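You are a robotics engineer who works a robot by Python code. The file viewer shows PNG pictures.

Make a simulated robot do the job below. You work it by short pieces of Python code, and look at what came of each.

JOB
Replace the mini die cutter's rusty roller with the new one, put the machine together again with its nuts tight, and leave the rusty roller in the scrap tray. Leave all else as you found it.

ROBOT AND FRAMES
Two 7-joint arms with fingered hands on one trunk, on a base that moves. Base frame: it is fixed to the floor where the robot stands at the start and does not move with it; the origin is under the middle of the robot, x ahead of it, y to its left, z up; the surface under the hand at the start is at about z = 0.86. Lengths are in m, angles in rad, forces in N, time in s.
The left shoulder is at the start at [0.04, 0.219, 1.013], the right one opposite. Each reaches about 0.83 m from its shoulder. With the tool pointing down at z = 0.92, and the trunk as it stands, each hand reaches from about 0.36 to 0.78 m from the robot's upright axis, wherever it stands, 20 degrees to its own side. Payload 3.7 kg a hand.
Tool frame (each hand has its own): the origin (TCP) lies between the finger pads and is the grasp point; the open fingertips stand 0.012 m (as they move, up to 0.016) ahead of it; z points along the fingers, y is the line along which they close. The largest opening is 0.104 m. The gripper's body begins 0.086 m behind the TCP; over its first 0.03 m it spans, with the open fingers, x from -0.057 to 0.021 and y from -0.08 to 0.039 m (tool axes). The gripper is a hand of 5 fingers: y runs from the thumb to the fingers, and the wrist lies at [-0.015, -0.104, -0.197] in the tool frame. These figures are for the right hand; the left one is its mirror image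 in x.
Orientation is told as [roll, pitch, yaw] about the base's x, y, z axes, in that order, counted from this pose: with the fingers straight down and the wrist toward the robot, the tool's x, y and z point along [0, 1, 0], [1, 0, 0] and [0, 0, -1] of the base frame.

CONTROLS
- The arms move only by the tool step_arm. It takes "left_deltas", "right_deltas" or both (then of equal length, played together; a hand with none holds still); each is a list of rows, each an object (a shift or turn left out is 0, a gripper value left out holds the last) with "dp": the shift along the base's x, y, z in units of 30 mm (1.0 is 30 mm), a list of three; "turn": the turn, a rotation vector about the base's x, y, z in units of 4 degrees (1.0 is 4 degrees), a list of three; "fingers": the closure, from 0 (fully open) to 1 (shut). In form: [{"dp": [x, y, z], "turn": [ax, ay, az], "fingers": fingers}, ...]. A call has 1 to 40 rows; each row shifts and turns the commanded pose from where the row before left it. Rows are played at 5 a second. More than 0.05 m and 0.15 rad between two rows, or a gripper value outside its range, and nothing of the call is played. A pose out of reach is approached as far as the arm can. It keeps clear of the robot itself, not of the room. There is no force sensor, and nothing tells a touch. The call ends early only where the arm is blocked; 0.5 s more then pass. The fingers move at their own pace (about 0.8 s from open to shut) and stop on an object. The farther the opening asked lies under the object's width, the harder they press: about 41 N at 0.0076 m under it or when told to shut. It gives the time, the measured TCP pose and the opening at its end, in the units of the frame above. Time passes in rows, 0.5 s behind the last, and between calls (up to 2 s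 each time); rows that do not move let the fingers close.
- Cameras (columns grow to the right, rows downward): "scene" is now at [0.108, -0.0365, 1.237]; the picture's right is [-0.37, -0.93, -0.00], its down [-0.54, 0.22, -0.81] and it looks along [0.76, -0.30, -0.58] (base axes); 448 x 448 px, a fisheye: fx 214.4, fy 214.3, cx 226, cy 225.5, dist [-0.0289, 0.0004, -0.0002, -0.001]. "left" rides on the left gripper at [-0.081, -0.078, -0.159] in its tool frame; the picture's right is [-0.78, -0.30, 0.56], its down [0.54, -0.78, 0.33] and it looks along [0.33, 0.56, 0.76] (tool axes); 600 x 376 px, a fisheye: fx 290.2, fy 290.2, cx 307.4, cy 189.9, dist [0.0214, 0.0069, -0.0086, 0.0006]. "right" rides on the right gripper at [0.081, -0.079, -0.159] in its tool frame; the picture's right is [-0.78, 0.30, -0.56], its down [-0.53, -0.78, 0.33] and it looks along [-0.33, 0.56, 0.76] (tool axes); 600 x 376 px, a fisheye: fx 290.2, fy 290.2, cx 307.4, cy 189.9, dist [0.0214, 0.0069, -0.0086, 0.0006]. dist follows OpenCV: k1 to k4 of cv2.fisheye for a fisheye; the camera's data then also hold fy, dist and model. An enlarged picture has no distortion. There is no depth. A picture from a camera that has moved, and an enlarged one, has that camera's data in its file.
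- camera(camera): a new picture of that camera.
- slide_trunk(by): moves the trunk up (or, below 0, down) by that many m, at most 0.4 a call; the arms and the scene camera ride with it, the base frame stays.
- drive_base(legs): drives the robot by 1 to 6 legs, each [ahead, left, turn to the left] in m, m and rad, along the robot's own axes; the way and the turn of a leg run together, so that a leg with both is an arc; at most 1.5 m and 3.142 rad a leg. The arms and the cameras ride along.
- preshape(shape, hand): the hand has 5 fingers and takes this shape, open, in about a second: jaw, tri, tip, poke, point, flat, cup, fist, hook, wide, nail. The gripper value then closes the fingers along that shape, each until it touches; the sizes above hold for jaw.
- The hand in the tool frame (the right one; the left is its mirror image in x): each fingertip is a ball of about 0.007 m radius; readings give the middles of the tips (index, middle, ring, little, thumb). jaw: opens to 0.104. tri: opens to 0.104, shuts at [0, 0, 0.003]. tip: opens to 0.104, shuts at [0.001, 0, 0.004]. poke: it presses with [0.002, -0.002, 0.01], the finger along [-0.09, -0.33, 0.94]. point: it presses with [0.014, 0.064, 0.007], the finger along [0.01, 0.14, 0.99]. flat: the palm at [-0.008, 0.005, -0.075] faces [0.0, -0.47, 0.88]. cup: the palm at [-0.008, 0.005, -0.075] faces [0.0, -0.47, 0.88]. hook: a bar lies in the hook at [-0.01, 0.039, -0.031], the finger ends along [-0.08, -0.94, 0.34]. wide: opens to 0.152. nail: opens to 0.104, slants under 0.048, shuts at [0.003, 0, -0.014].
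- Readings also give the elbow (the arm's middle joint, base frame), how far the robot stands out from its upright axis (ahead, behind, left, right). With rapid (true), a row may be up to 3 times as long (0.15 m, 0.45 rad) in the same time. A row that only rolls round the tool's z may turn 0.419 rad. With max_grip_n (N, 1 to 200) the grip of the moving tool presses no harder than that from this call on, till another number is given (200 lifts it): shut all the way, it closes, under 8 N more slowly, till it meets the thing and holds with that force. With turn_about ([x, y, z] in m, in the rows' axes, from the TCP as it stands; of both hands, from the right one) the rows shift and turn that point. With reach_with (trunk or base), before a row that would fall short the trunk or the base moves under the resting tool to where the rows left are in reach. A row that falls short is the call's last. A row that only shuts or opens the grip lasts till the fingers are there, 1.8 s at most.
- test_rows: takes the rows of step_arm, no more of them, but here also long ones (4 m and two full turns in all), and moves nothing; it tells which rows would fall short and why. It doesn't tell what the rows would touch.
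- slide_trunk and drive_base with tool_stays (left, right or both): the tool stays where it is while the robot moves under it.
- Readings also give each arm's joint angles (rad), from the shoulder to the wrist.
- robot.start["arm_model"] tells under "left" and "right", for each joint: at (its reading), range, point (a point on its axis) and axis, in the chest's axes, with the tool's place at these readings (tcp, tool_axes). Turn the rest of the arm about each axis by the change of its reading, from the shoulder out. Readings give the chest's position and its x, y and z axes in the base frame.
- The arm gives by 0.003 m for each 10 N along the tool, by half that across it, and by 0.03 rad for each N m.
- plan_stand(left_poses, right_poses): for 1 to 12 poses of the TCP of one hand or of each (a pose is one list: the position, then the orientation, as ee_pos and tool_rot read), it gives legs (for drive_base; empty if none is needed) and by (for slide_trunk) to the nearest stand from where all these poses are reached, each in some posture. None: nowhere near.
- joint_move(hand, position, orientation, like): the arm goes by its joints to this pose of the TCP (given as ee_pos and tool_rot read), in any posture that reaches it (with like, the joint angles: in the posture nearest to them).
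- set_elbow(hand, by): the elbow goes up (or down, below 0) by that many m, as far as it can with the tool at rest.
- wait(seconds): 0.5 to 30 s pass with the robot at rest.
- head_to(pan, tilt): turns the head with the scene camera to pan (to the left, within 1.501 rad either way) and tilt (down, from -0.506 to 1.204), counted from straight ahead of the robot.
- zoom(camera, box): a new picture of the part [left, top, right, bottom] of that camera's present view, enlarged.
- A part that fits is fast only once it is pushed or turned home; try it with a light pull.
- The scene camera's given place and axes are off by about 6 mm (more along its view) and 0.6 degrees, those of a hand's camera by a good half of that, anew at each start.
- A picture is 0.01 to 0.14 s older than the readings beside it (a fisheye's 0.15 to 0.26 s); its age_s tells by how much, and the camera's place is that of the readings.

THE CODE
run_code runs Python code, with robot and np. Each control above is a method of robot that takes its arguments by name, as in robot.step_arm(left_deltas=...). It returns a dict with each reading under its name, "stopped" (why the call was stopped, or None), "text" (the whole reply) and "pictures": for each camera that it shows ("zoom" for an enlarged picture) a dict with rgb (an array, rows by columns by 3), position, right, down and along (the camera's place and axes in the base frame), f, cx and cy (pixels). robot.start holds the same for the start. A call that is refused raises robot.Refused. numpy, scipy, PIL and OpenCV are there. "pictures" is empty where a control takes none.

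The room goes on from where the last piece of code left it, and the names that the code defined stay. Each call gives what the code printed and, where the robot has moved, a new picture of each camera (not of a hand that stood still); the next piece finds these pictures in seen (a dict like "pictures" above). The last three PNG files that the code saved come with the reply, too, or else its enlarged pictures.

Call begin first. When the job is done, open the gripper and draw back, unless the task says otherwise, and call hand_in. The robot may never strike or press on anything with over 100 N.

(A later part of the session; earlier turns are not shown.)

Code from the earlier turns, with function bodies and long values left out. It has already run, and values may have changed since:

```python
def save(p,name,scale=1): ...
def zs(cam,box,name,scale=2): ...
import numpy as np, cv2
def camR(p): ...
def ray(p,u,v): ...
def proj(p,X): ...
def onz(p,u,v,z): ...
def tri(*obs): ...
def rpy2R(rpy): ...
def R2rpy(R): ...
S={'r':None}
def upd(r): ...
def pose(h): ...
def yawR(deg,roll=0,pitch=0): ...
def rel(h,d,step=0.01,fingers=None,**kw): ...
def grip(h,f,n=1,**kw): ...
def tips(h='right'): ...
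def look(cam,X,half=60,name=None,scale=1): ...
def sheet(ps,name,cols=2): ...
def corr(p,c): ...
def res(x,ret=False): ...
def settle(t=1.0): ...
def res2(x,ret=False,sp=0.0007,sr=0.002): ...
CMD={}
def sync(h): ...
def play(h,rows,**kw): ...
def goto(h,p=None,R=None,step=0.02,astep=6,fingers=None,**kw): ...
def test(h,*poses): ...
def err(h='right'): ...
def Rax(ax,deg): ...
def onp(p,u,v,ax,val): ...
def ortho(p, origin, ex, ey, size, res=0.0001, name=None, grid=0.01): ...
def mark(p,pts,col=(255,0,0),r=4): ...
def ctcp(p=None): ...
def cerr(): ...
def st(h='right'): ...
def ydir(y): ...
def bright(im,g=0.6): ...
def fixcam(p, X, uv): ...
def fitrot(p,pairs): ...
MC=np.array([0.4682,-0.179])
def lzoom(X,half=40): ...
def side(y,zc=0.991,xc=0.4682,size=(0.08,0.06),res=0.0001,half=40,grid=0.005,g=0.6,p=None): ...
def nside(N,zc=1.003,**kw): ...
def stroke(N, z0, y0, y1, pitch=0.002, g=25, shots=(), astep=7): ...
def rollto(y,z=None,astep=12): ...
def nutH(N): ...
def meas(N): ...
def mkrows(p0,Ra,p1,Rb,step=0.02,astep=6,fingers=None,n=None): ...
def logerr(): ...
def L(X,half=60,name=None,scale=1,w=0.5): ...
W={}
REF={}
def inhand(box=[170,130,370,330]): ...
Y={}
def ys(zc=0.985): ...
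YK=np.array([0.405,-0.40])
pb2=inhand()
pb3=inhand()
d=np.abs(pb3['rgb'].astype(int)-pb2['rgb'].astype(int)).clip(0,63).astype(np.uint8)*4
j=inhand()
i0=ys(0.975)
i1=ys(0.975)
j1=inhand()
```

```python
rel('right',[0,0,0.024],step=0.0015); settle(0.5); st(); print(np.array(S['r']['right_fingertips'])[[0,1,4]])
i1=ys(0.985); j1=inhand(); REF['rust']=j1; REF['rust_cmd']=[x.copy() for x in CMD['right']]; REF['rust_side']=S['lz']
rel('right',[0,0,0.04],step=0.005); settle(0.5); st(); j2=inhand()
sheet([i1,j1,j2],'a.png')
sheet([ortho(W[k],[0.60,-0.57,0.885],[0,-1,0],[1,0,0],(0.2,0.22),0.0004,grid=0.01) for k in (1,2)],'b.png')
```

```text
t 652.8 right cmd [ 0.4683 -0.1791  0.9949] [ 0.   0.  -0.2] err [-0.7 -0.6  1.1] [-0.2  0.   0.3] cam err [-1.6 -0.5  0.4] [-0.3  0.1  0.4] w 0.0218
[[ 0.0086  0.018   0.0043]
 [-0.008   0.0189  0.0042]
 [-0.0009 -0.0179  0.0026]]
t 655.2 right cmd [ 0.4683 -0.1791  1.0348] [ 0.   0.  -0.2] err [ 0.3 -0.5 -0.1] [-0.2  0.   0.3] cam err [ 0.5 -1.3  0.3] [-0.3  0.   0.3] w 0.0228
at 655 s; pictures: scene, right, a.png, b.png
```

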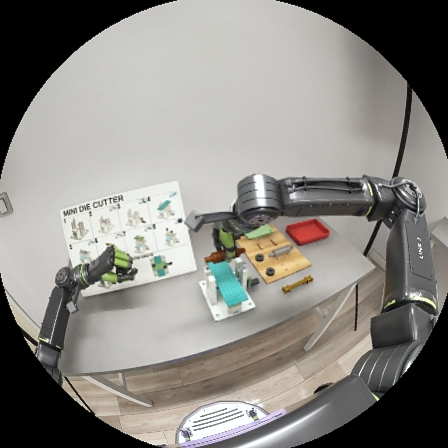

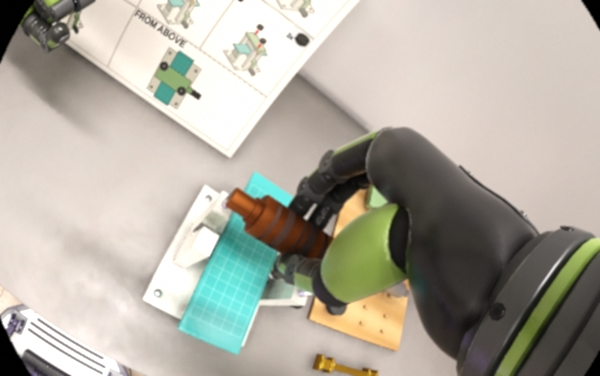

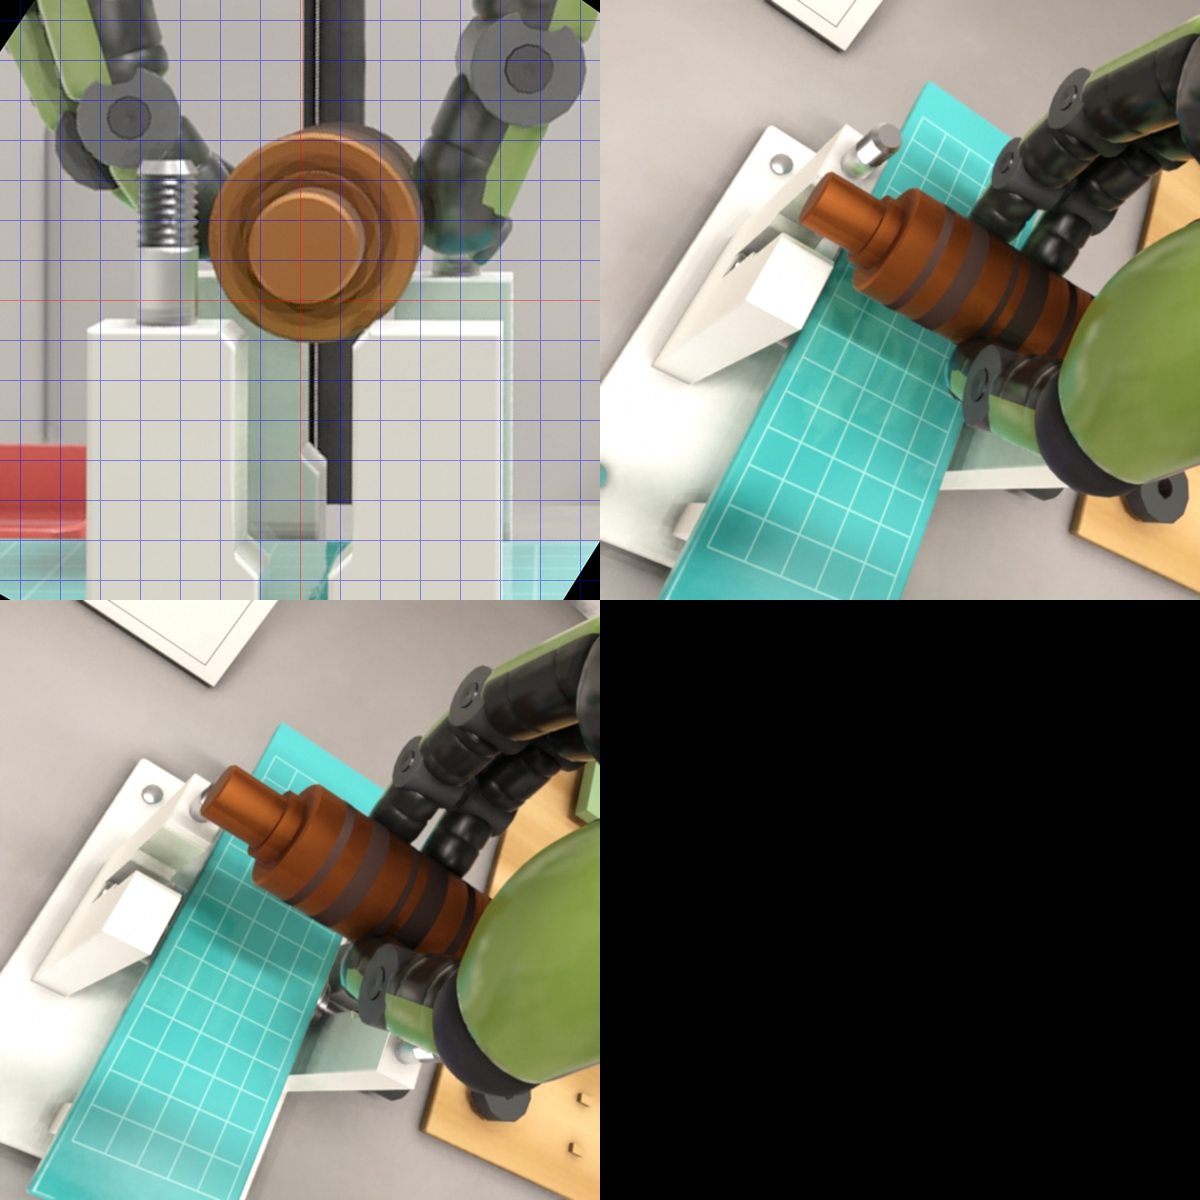

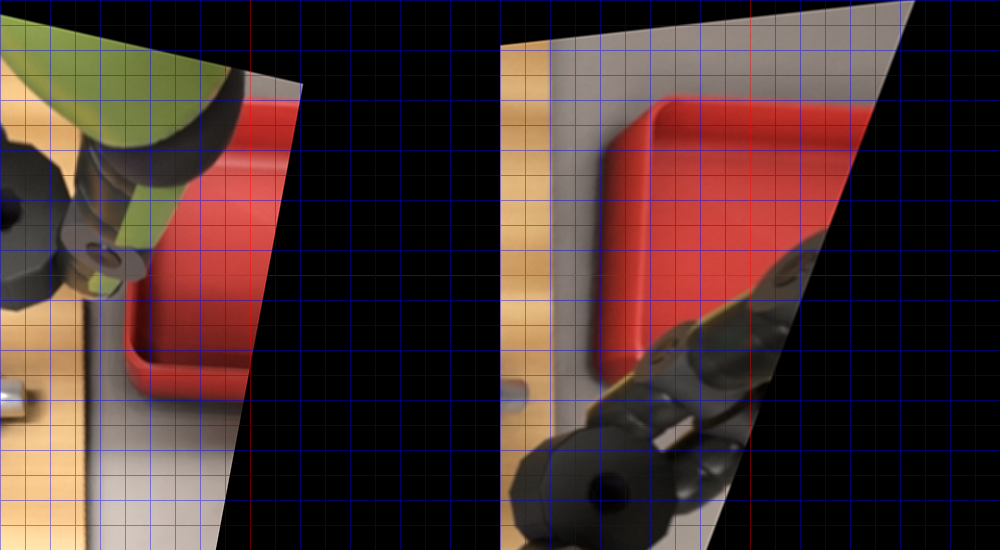

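```python
goto('right',[0.52,-0.35,1.035],step=0.012); goto('right',[0.66,-0.60,1.0],step=0.012); settle(); st()
T_a=L([0.61,-0.59,0.88],100)
a=look('scene',[0.61,-0.59,0.88],30)
sheet([T_a,cv2.resize(a['rgb'],(600,600)),ortho(T_a,[0.60,-0.59,0.888],[0,-1,0],[1,0,0],(0.2,0.2),0.000333,grid=0.01),ortho(a,[0.60,-0.59,0.888],[0,-1,0],[1,0,0],(0.2,0.2),0.000333,grid=0.01)],'a.png')
```

```text
t 665.4 right cmd [ 0.66 -0.6   1.  ] [ 0.   0.  -0.2] err [-19.4  34.5   6.2] [-0.2  0.   0.3] cam err [-18.9  34.5   6.1] [-0.3 -0.   0.4] w 0.0223
at 665 s; pictures: scene, right, a.png
```

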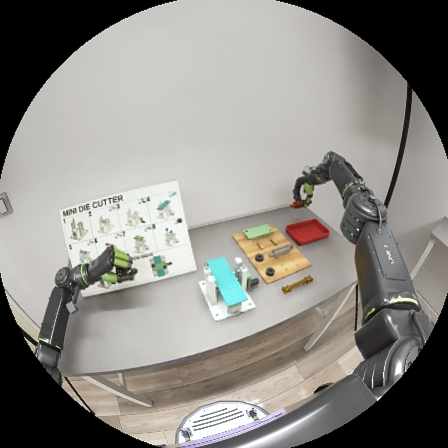

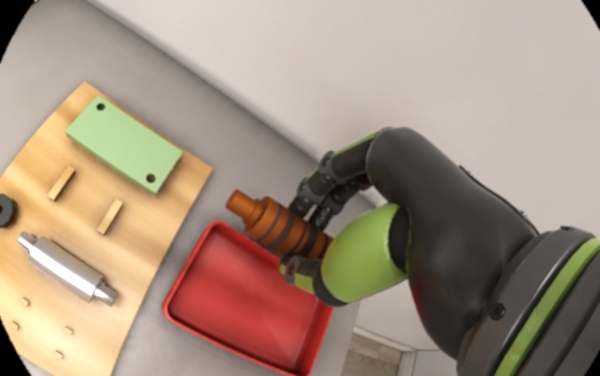

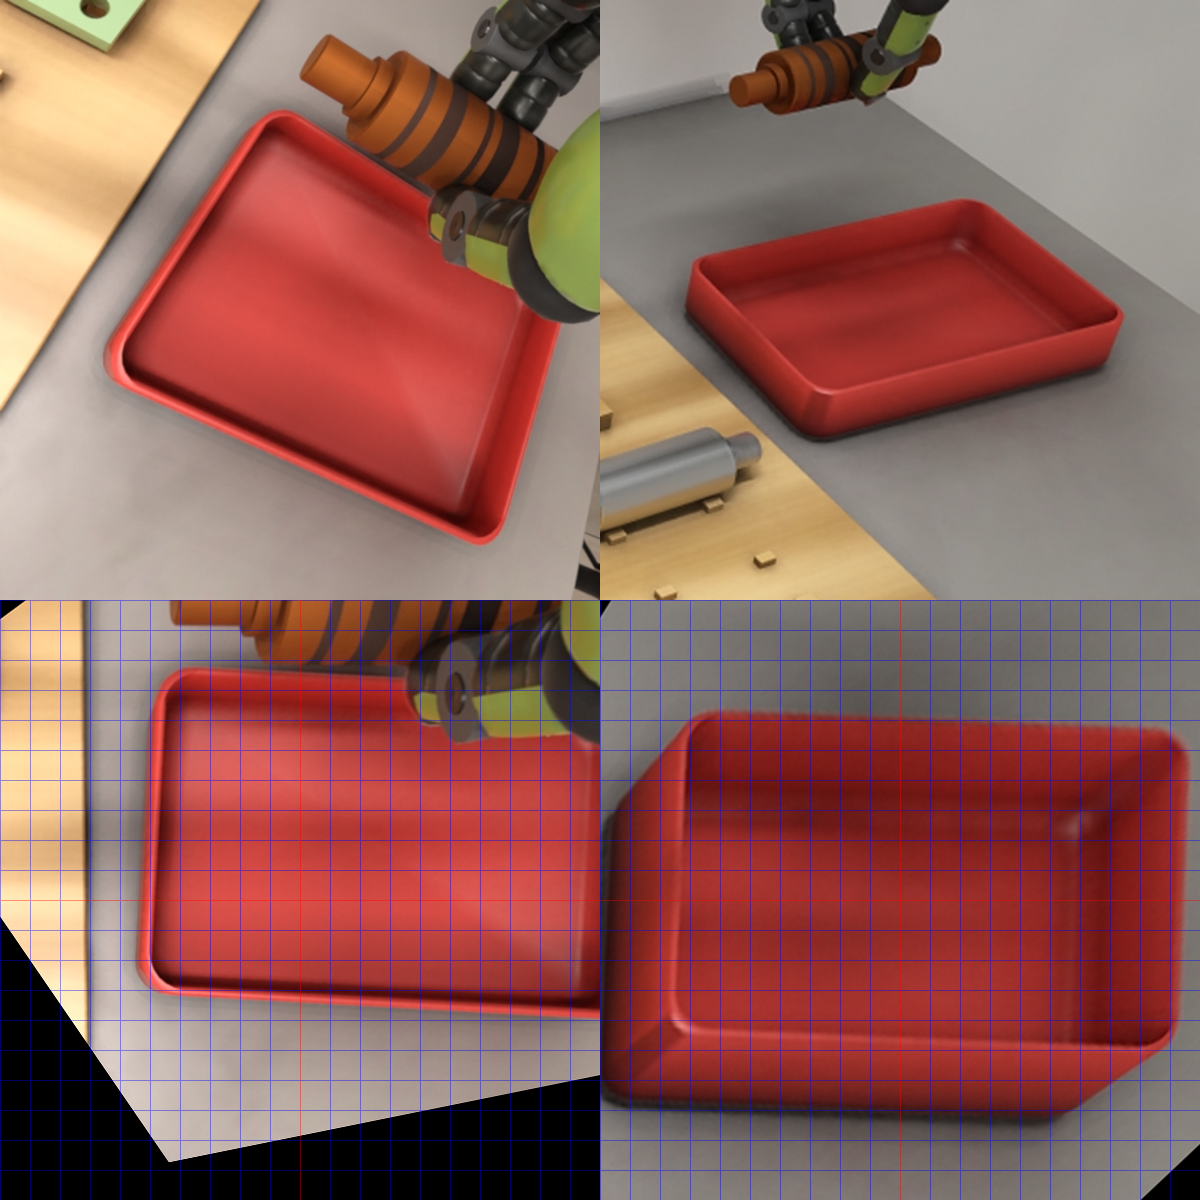

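```python
def resync():
    pc,Rc=ctcp(); pr,Rr=pose('right'); CMD['right']=[(pc+pr)/2,Rr]
_play=play
def play(h,rows,tol=0.008,**kw):
    r=_play(h,rows,**kw)
    e=np.linalg.norm(err(h)[0])/1000
    if e>tol: print(r['text'][:400]); raise RuntimeError('off by %.4f'%e)
    return r
resync(); CMD['right'][1]=yawR(-0.2)
TR=np.array([0.602,-0.592])
test('right',([TR[0],TR[1],0.95],yawR(-2)),([TR[0],TR[1],0.878],yawR(-2)))
r=_play('right',mkrows(*CMD['right'],[0.60,-0.56,0.97],yawR(-0.2),0.01)); print(r['text'][:200]); settle(0.5); st()
```

```text
4 every row is in reach
time_s: 667.0
left_ee_pos: [0.5213, 0.041, 0.9989]
left_tool_rot: [-0.002, -1.044, -1.575]
left_gripper_width: 0.0
left_shape: fist
left_fingertips: [[-0.0048, -0.0057, -0.0569], [0.0091, -0.0071, -0.
t 667.5 right cmd [ 0.6001 -0.5601  0.9701] [ 0.   0.  -0.2] err [-1.7  2.8 -1.6] [-0.1  0.   0.3] cam err [-2.   2.9 -2.2] [-0.2 -0.   0.3] w 0.0223
at 668 s; pictures: scene, right
```

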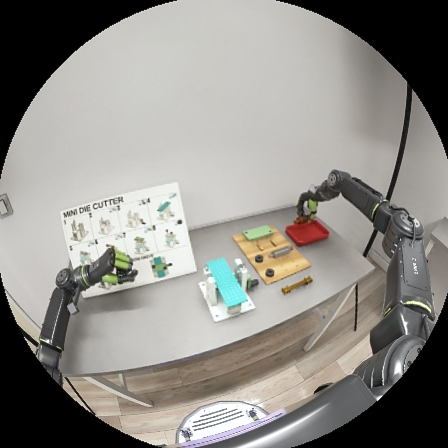

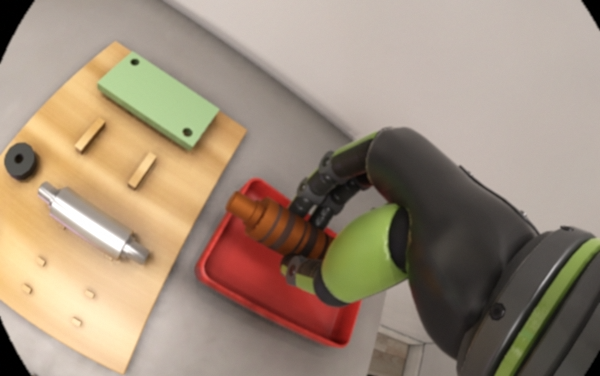

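```python
CMD['right'][0]+=np.array([-1.85,2.85,-1.9])/1000
goto('right',[TR[0],TR[1],0.95],yawR(-2),step=0.008); settle(0.5); st()
goto('right',[TR[0],TR[1],0.892],step=0.006); settle(0.5); st()
j0=L([TR[0],TR[1],0.87],110)
for z in (0.886,0.883,0.881,0.879):
    goto('right',[TR[0],TR[1],z],step=0.0015); settle(0.5); st()
a=look('scene',[0.61,-0.59,0.88],30)
sheet([j0,cv2.resize(a['rgb'],(600,600))],'a.png')
```

```text
t 669.6 right cmd [ 0.6021 -0.5921  0.9499] [ 0.  0. -2.] err [ 2.1 -1.8  0.5] [-0.3  0.1  0.3] cam err [ 1.2  0.  -0.1] [-0.4  0.2  0.3] w 0.0222
t 672.9 right cmd [ 0.6021 -0.5921  0.892 ] [ 0.  0. -2.] err [-1.1 -1.7  2.7] [-0.3  0.2  0.3] cam err [-0.  -0.5  1.1] [-0.3  0.2  0.3] w 0.0222
t 674.9 right cmd [ 0.6021 -0.5921  0.886 ] [ 0.  0. -2.] err [-0.1 -2.   1.1] [-0.4  0.2  0.3] cam err [ 0.4 -0.3  1. ] [-0.4  0.3  0.3] w 0.0221
t 676.2 right cmd [ 0.6021 -0.5921  0.883 ] [ 0.  0. -2.] err [-1.4 -1.3  1. ] [-0.4  0.2  0.3] cam err [ 0.1 -1.6  1. ] [-0.5  0.3  0.4] w 0.0221
t 677.4 right cmd [ 0.6021 -0.5921  0.8809] [ 0.  0. -2.] err [-0.9 -1.5  2.6] [-0.4  0.2  0.3] cam err [ 0.5 -1.2  2.1] [-0.3  0.1  0.3] w 0.0221
t 678.5 right cmd [ 0.6021 -0.5921  0.8791] [ 0.  0. -2.] err [-0.7 -1.4  4.1] [-0.3  0.1  0.2] cam err [ 0.7 -1.1  3.6] [-0.3  0.1  0.2] w 0.0221
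at 679 s; pictures: scene, right, a.png
```

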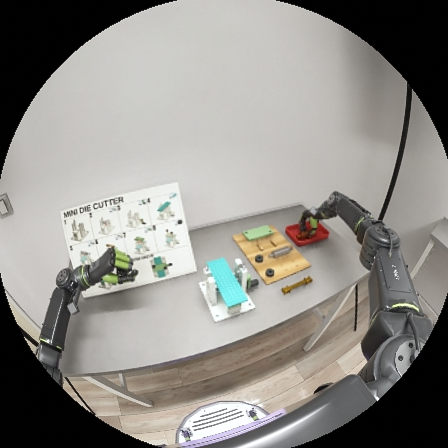

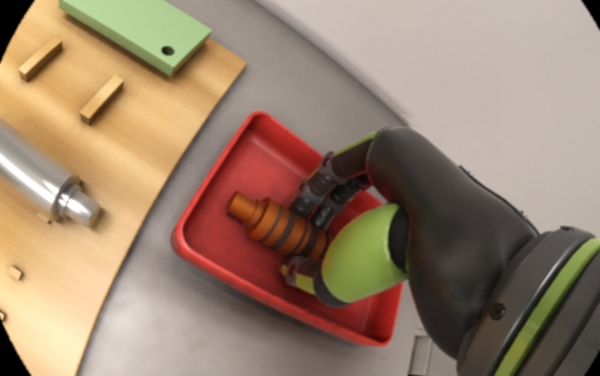

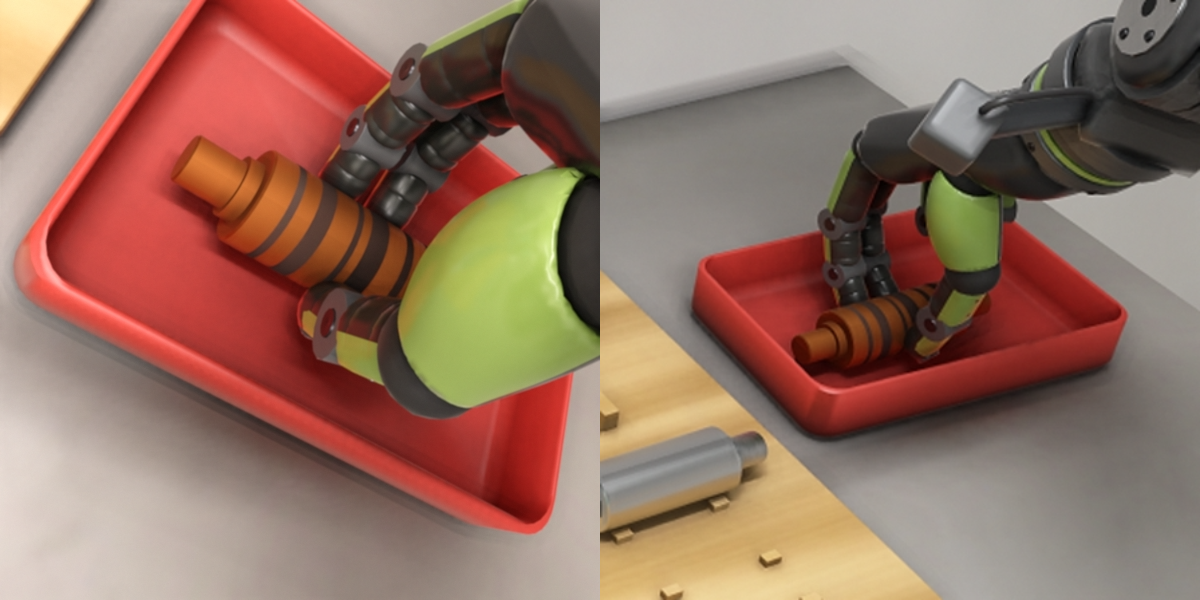

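```python
goto('right',[TR[0],TR[1],0.8815],step=0.0015)
play('right',[{'fingers':f} for f in (0.76,0.73,0.70,0.66,0.62,0.58)]); settle(1); st()
goto('right',[TR[0],TR[1],0.95],step=0.008); settle(0.5); j0=L([TR[0],TR[1],0.87],100)
RN=np.array([0.553,-0.428,0.883]); EL=[]
NR={}
for k,(Pp,y) in enumerate((([0.58,-0.46,0.96],-2),([0.56,-0.47,0.96],85),([0.57,-0.43,0.96],-50))):
    goto('right',Pp,yawR(y),step=0.015); settle(); st(); logerr(); NR[k]=L(RN,75,w=0.2)
goto('right',[0.555,-0.428,0.96],yawR(0)); settle(); st(); logerr(); print(np.mean(EL,0))
sheet([j0]+[NR[k] for k in range(3)],'a.png')
sheet([ortho(NR[k],RN,[0,-1,0],[1,0,0],(0.13,0.05),0.000125,grid=0.005) for k in range(3)],'b.png',cols=1)
```

```text
t 682.2 right cmd [ 0.6021 -0.5921  0.8815] [ 0.  0. -2.] err [-1.3 -0.1  2.6] [-0.3  0.2  0.2] cam err [-0.7 -0.8  0.6] [-0.3  0.2  0.2] w 0.0438
t 688.8 right cmd [ 0.5799 -0.4601  0.9601] [ 0.  0. -2.] err [ 0.2 -1.5  2.1] [-0.3  0.2  0.2] cam err [ 1.2 -1.3  1.2] [-0.4  0.2  0.3] w 0.0438
t 693.4 right cmd [ 0.5601 -0.47    0.9601] [ 0.  0. 85.] err [2.9 1.6 2.1] [  0.2  -0.2 -14.4] cam err [2.7 1.9 1.5] [  0.3  -0.3 -14.4] w 0.0439
t 699.7 right cmd [ 0.57   -0.4301  0.9601] [  0.   0. -50.] err [-0.7  2.4  2. ] [ -0.3   0.3 -14.3] cam err [-0.4  1.2  3.2] [ -0.4   0.2 -14.2] w 0.0439
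t 703.5 right cmd [ 0.555  -0.428   0.9601] [ 0.  0. -0.] err [2.5 1.6 1.9] [ -0.5   0.3 -14.4] cam err [4.3 1.4 1.7] [ -0.5   0.2 -14.3] w 0.0439
[1.5736 0.9035 1.941 ]
at 704 s; pictures: scene, right, a.png, b.png
```

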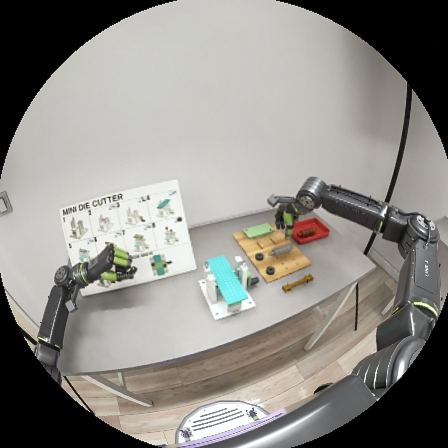

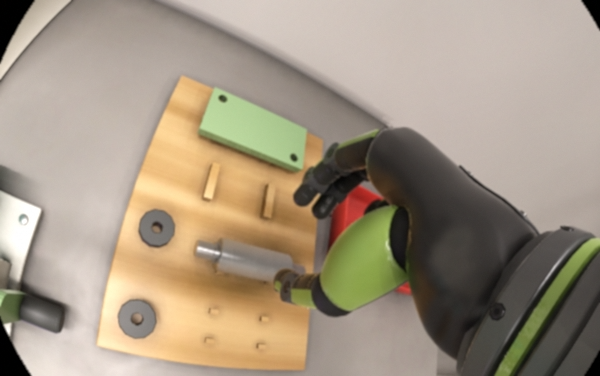

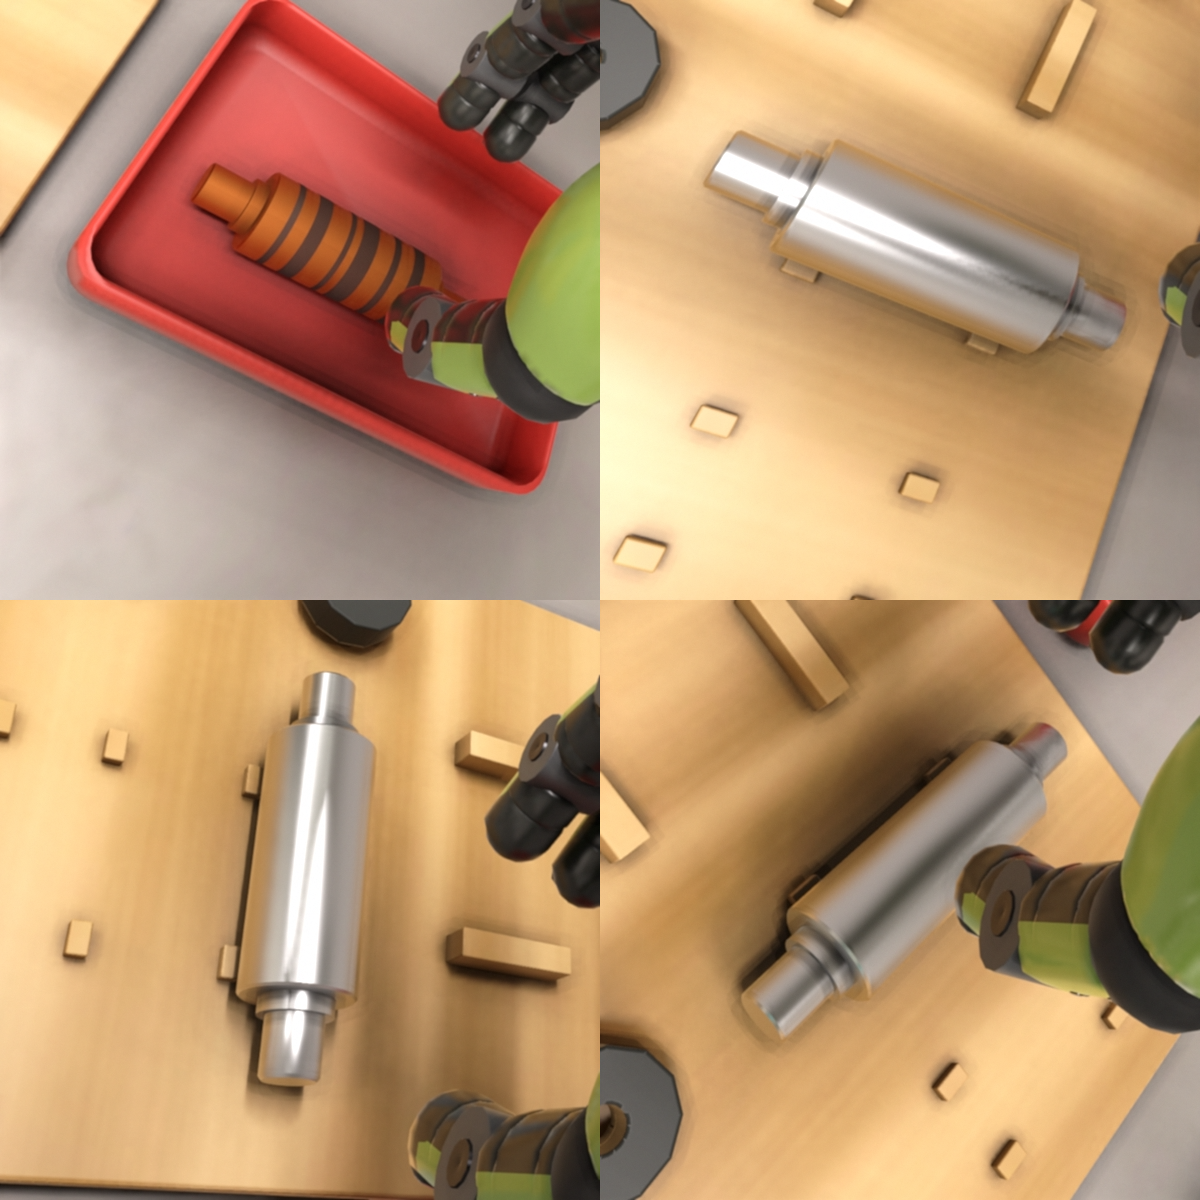

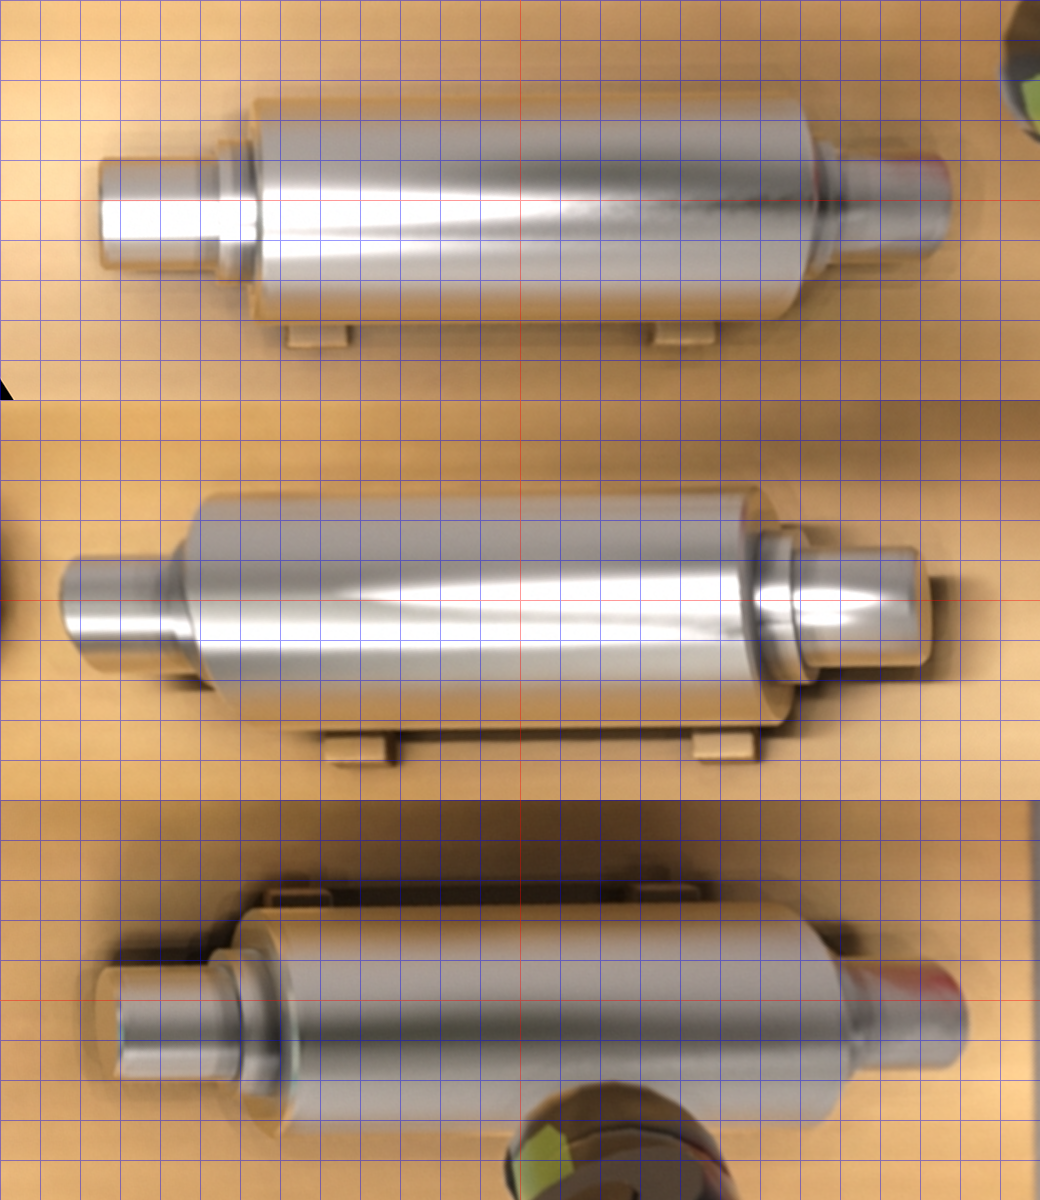

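```python
def play(h,rows,tol=0.008,**kw):
    r=_play(h,rows,**kw)
    e=err(h)
    if np.linalg.norm(e[0])/1000>tol or np.linalg.norm(e[1])>4: print(r['text']); raise RuntimeError('off by %s'%(e,))
    return r
CMD['right'][1]=Rax([0,0,1],-14.35)@CMD['right'][1]; CMD['right'][0]+=np.array([2.1,1.6,2.0])/1000
RN=np.array([0.5515,-0.427,0.883]); EL=[]
for z in (0.96,0.93,0.91):
    goto('right',[RN[0],RN[1],z],yawR(0.5),step=0.01,fingers=0.55); settle(0.5); st(); logerr()
print(np.mean(EL,0))
goto('right',[RN[0],RN[1],0.885],step=0.004); settle(0.5); st(); logerr()
j=inhand()
o1=ortho(j,[0,0,0.002],[-1,0,0],[0,1,0],(0.13,0.05),0.000125,grid=0.005)
o2=ortho(REF['rust_open'],[0,0,0.002],[-1,0,0],[0,1,0],(0.13,0.05),0.000125,grid=0.005)
o3=ortho(REF['rust'],[0,0,0.002],[-1,0,0],[0,1,0],(0.13,0.05),0.000125,grid=0.005)
sheet([o1,o2,o3],'a.png',cols=1)
```

```text
t 705.1 right cmd [ 0.5514 -0.427   0.96  ] [0.  0.  0.5] err [-0.2  0.4 -0.6] [-0.2 -0.1  0.3] cam err [1.3 1.7 0.1] [-0.2 -0.2  0.3] w 0.047
t 706.7 right cmd [ 0.5514 -0.427   0.93  ] [0.  0.  0.5] err [ 0.7  0.1 -0.1] [-0.2 -0.1  0.3] cam err [-0.7 -0.2 -1.3] [-0.3 -0.1  0.1] w 0.047
t 708.3 right cmd [ 0.5514 -0.427   0.9099] [0.  0.  0.5] err [-0.5  1.7 -2. ] [-0.2 -0.2  0.3] cam err [ 0.5  0.8 -1.1] [-0.3 -0.3  0.2] w 0.047
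[ 0.1782  0.7542 -0.8669]
t 710.4 right cmd [ 0.5514 -0.427   0.885 ] [0.  0.  0.5] err [-1.2  0.6  0.3] [-0.2 -0.1  0.3] cam err [ 0.8 -0.3 -1.2] [-0.3 -0.   0.2] w 0.047
at 710 s; pictures: scene, right, a.png
```

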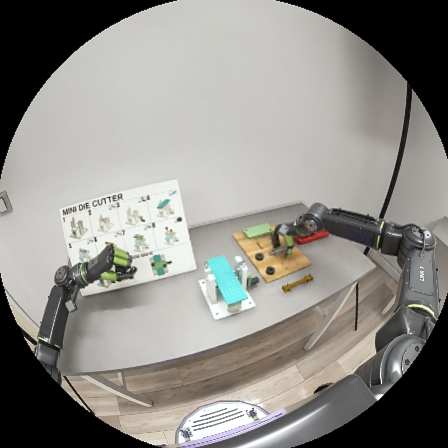

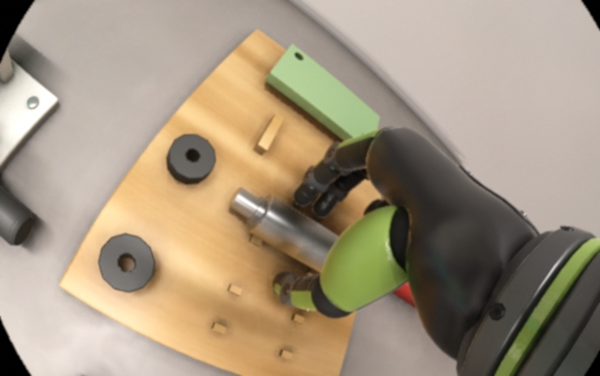

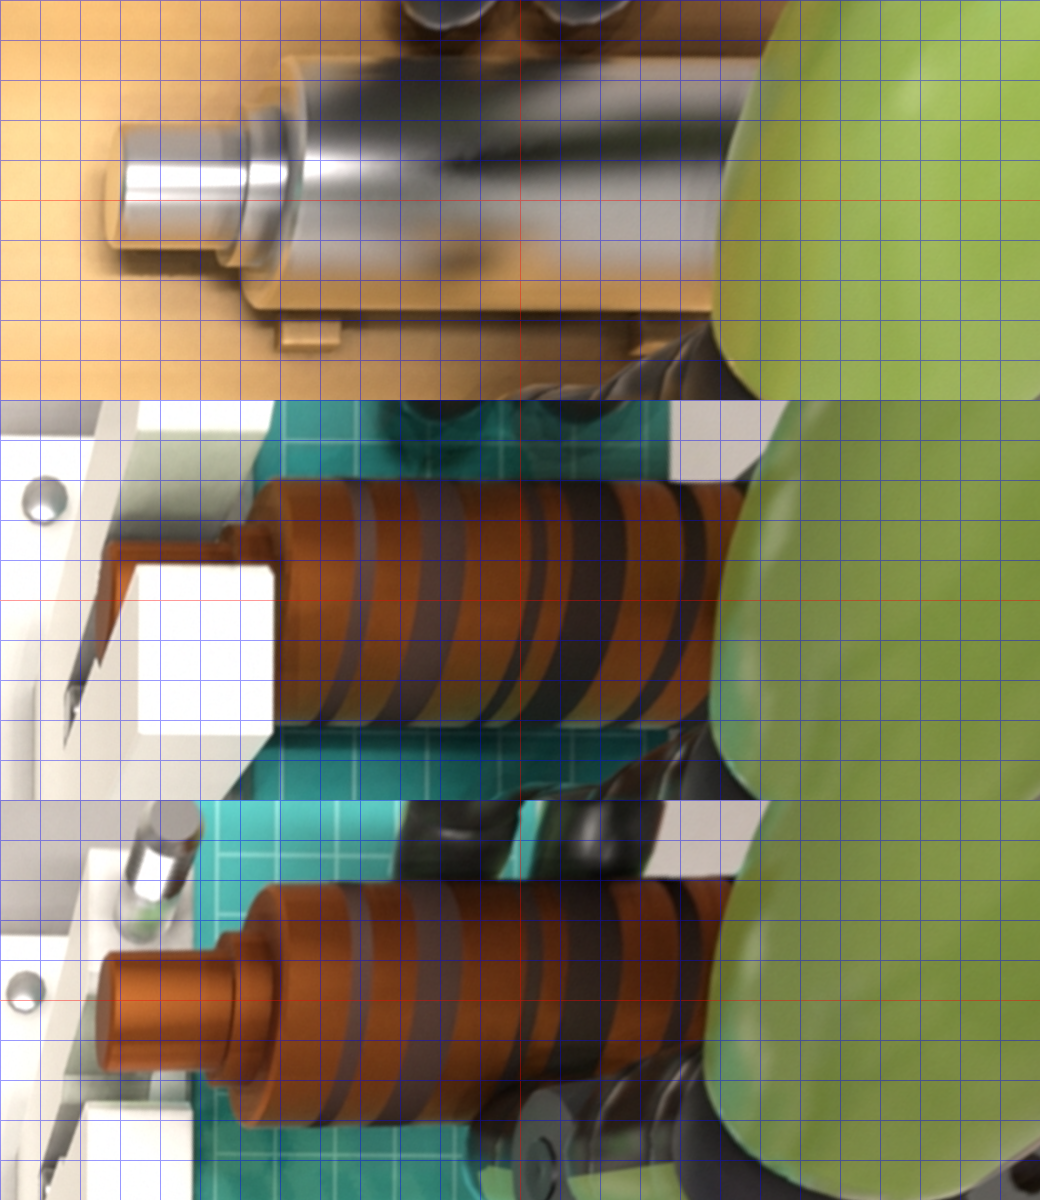

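```python
rel('right',[0.0003,-0.0006,0.0036],step=0.002); settle(0.5); st(); logerr(); print(np.mean(EL,0))
j=inhand()
o1=ortho(j,[0,0,0.002],[-1,0,0],[0,1,0],(0.13,0.05),0.000125,grid=0.005)
sheet([o1,o2],'a.png',cols=1)
```

```text
t 711.6 right cmd [ 0.5517 -0.4276  0.8886] [0.  0.  0.5] err [-0.9 -0.1 -1.4] [-0.2 -0.1  0.3] cam err [ 0.7 -0.2 -0.7] [-0.2 -0.2  0.2] w 0.047
[ 0.0417  0.4454 -0.831 ]
at 712 s; pictures: scene, right, a.png
```

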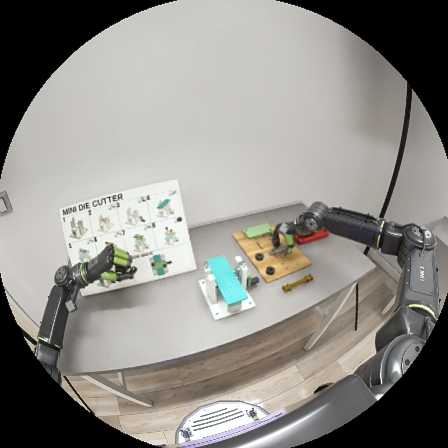

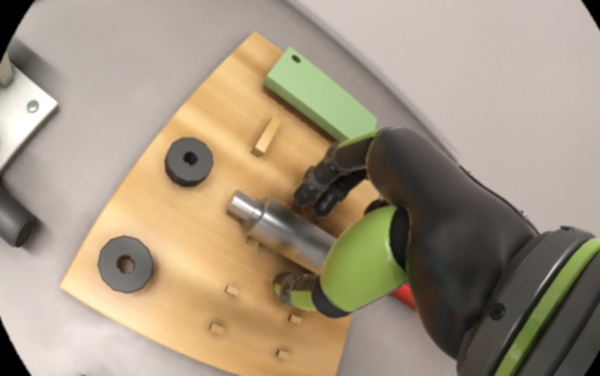

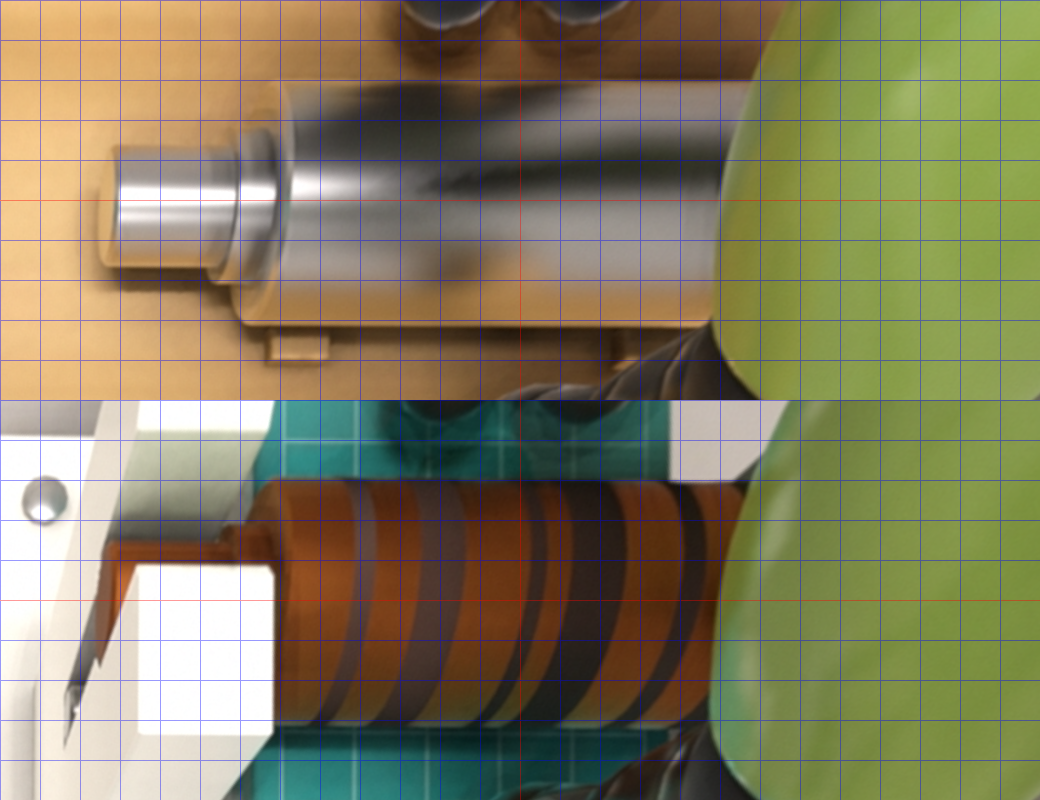

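```python
CMD['right'][0]+=np.array([0.0,0.4,-0.8])/1000
grip('right',1,max_grip_n=20); settle(0.5); st(); print(np.array(S['r']['right_fingertips'])[[0,1,4]])
rel('right',[0,0,0.015],step=0.002); settle(0.5); st(); j1=inhand()
goto('right',[RN[0],RN[1],1.04],step=0.01)
goto('right',[MC[0],MC[1],1.035],yawR(-0.2),step=0.012); settle(0.5); st()
goto('right',[MC[0],MC[1],1.0],step=0.005); settle(); st()
j2=inhand(); i1=ys(0.985)
def oh(j,z=0.002): return ortho(j,[0,0,z],[-1,0,0],[0,1,0],(0.13,0.05),0.000125,grid=0.005)
sheet([oh(j1),oh(j2),o3],'a.png',cols=1)
sheet([i1,side(MC[1]+0.052,zc=0.985,size=(0.075,0.075),res=0.000125,p=REF['rust_side'])],'b.png')
```

```text
t 713.6 right cmd [ 0.5517 -0.4272  0.8878] [0.  0.  0.5] err [-0.6  0.1  0.4] [-0.2 -0.2  0.3] cam err [ 0.9 -0.5  0.4] [-0.2 -0.2  0.2] w 0.0209
[[ 0.0084  0.0171  0.0039]
 [-0.0093  0.0175  0.0032]
 [ 0.0001 -0.0184  0.003 ]]
t 716.1 right cmd [ 0.5517 -0.4272  0.9028] [0.  0.  0.5] err [ 0.1 -0.4  0.7] [-0.2 -0.1  0.3] cam err [ 0.2  0.3 -0.3] [-0.3 -0.1  0.2] w 0.0204
t 725.1 right cmd [ 0.4683 -0.1791  1.0351] [ 0.   0.  -0.2] err [-0.9 -0.6  1.9] [-0.2 -0.1  0.4] cam err [ 0.7 -0.4 -0.4] [-0.3 -0.1  0.4] w 0.0196
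t 728.1 right cmd [ 0.4683 -0.1791  1.    ] [ 0.   0.  -0.2] err [-0.4 -2.   1. ] [-0.2 -0.1  0.4] cam err [ 0.6 -0.5 -0.1] [-0.2 -0.2  0.4] w 0.0191
at 728 s; pictures: scene, right, a.png, b.png
```

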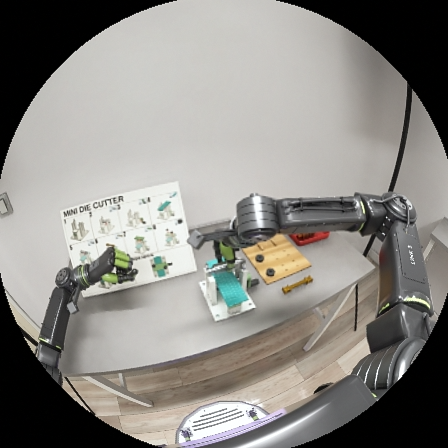

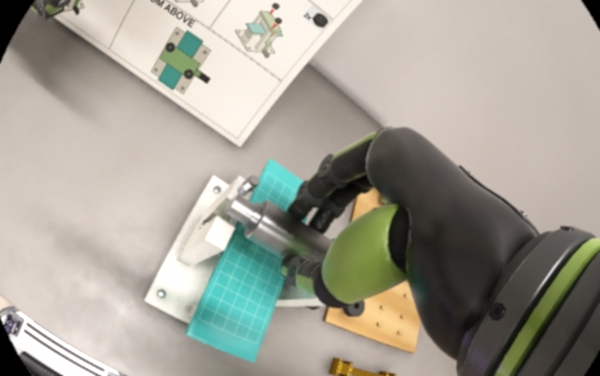

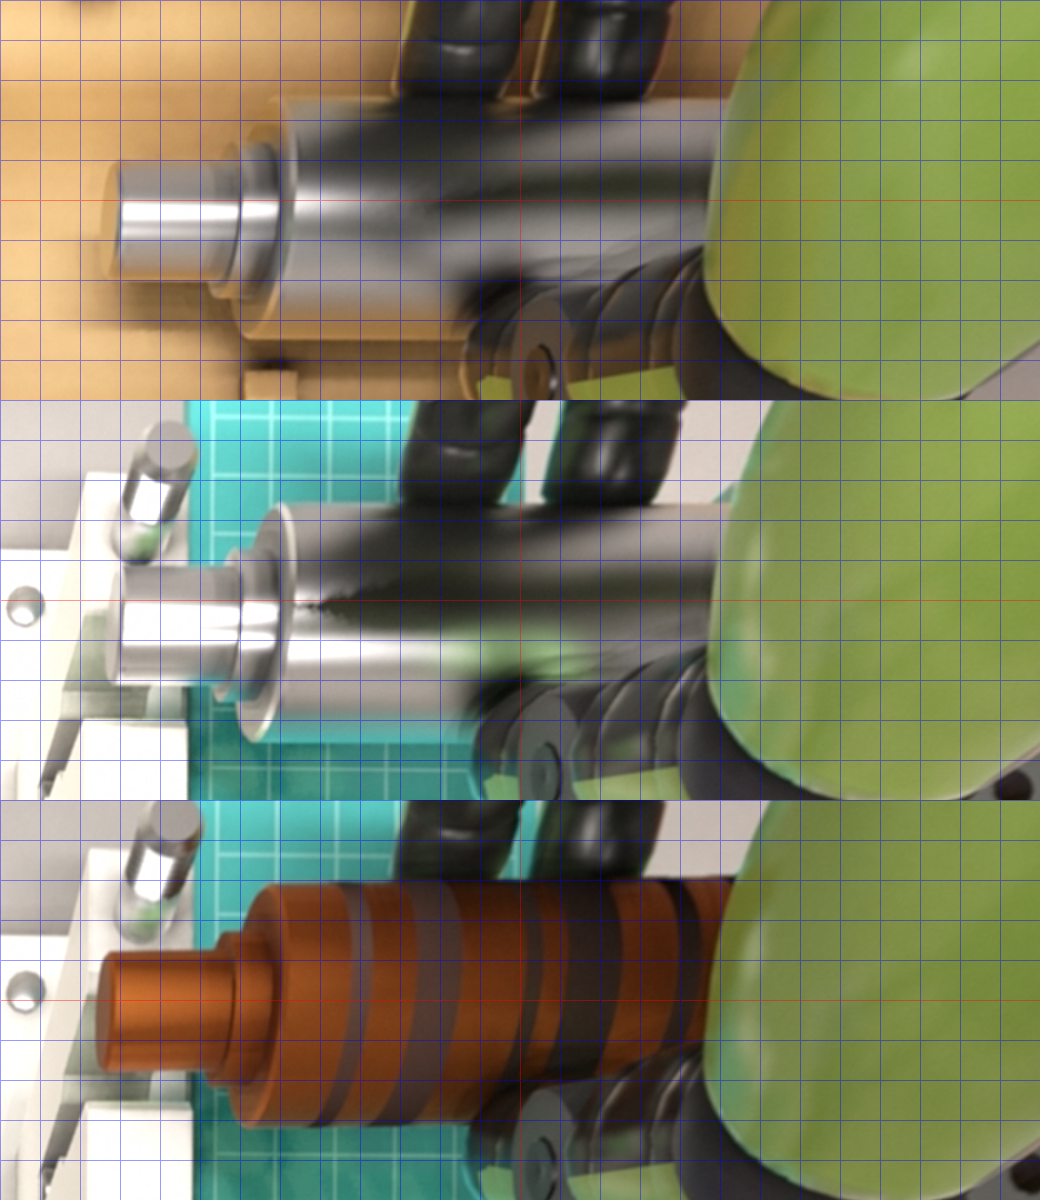

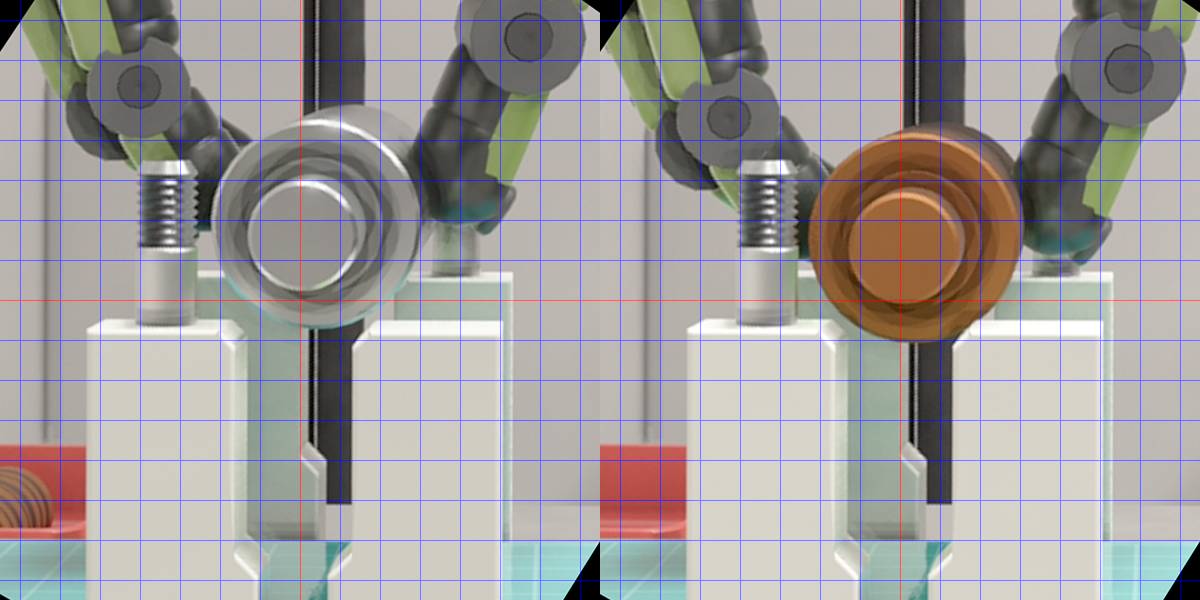

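```python
goto('right',CMD['right'][0]+[0.0006,0,-0.003],yawR(-0.6),step=0.002); settle(0.5); st()
j2=inhand([195,150,315,270]); i1=ys(0.985)
zt=S['r']['right_ee_pos'][2]
a=ortho(j2,[0.04,0,0.0080],[-1,0,0],[0,1,0],(0.06,0.06),0.0001,grid=0.005)
b=ortho(j2,[0.04,0,0.0165],[-1,0,0],[0,1,0],(0.06,0.06),0.0001,grid=0.005)
sheet([a,b,i1],'a.png')
```

```text
t 729.4 right cmd [ 0.4689 -0.1791  0.997 ] [ 0.   0.  -0.6] err [ 0.6 -0.3 -0.4] [-0.2  0.   0.3] cam err [ 1.  -0.9 -0.4] [-0.1  0.   0.4] w 0.0191
at 729 s; pictures: scene, right, a.png
```

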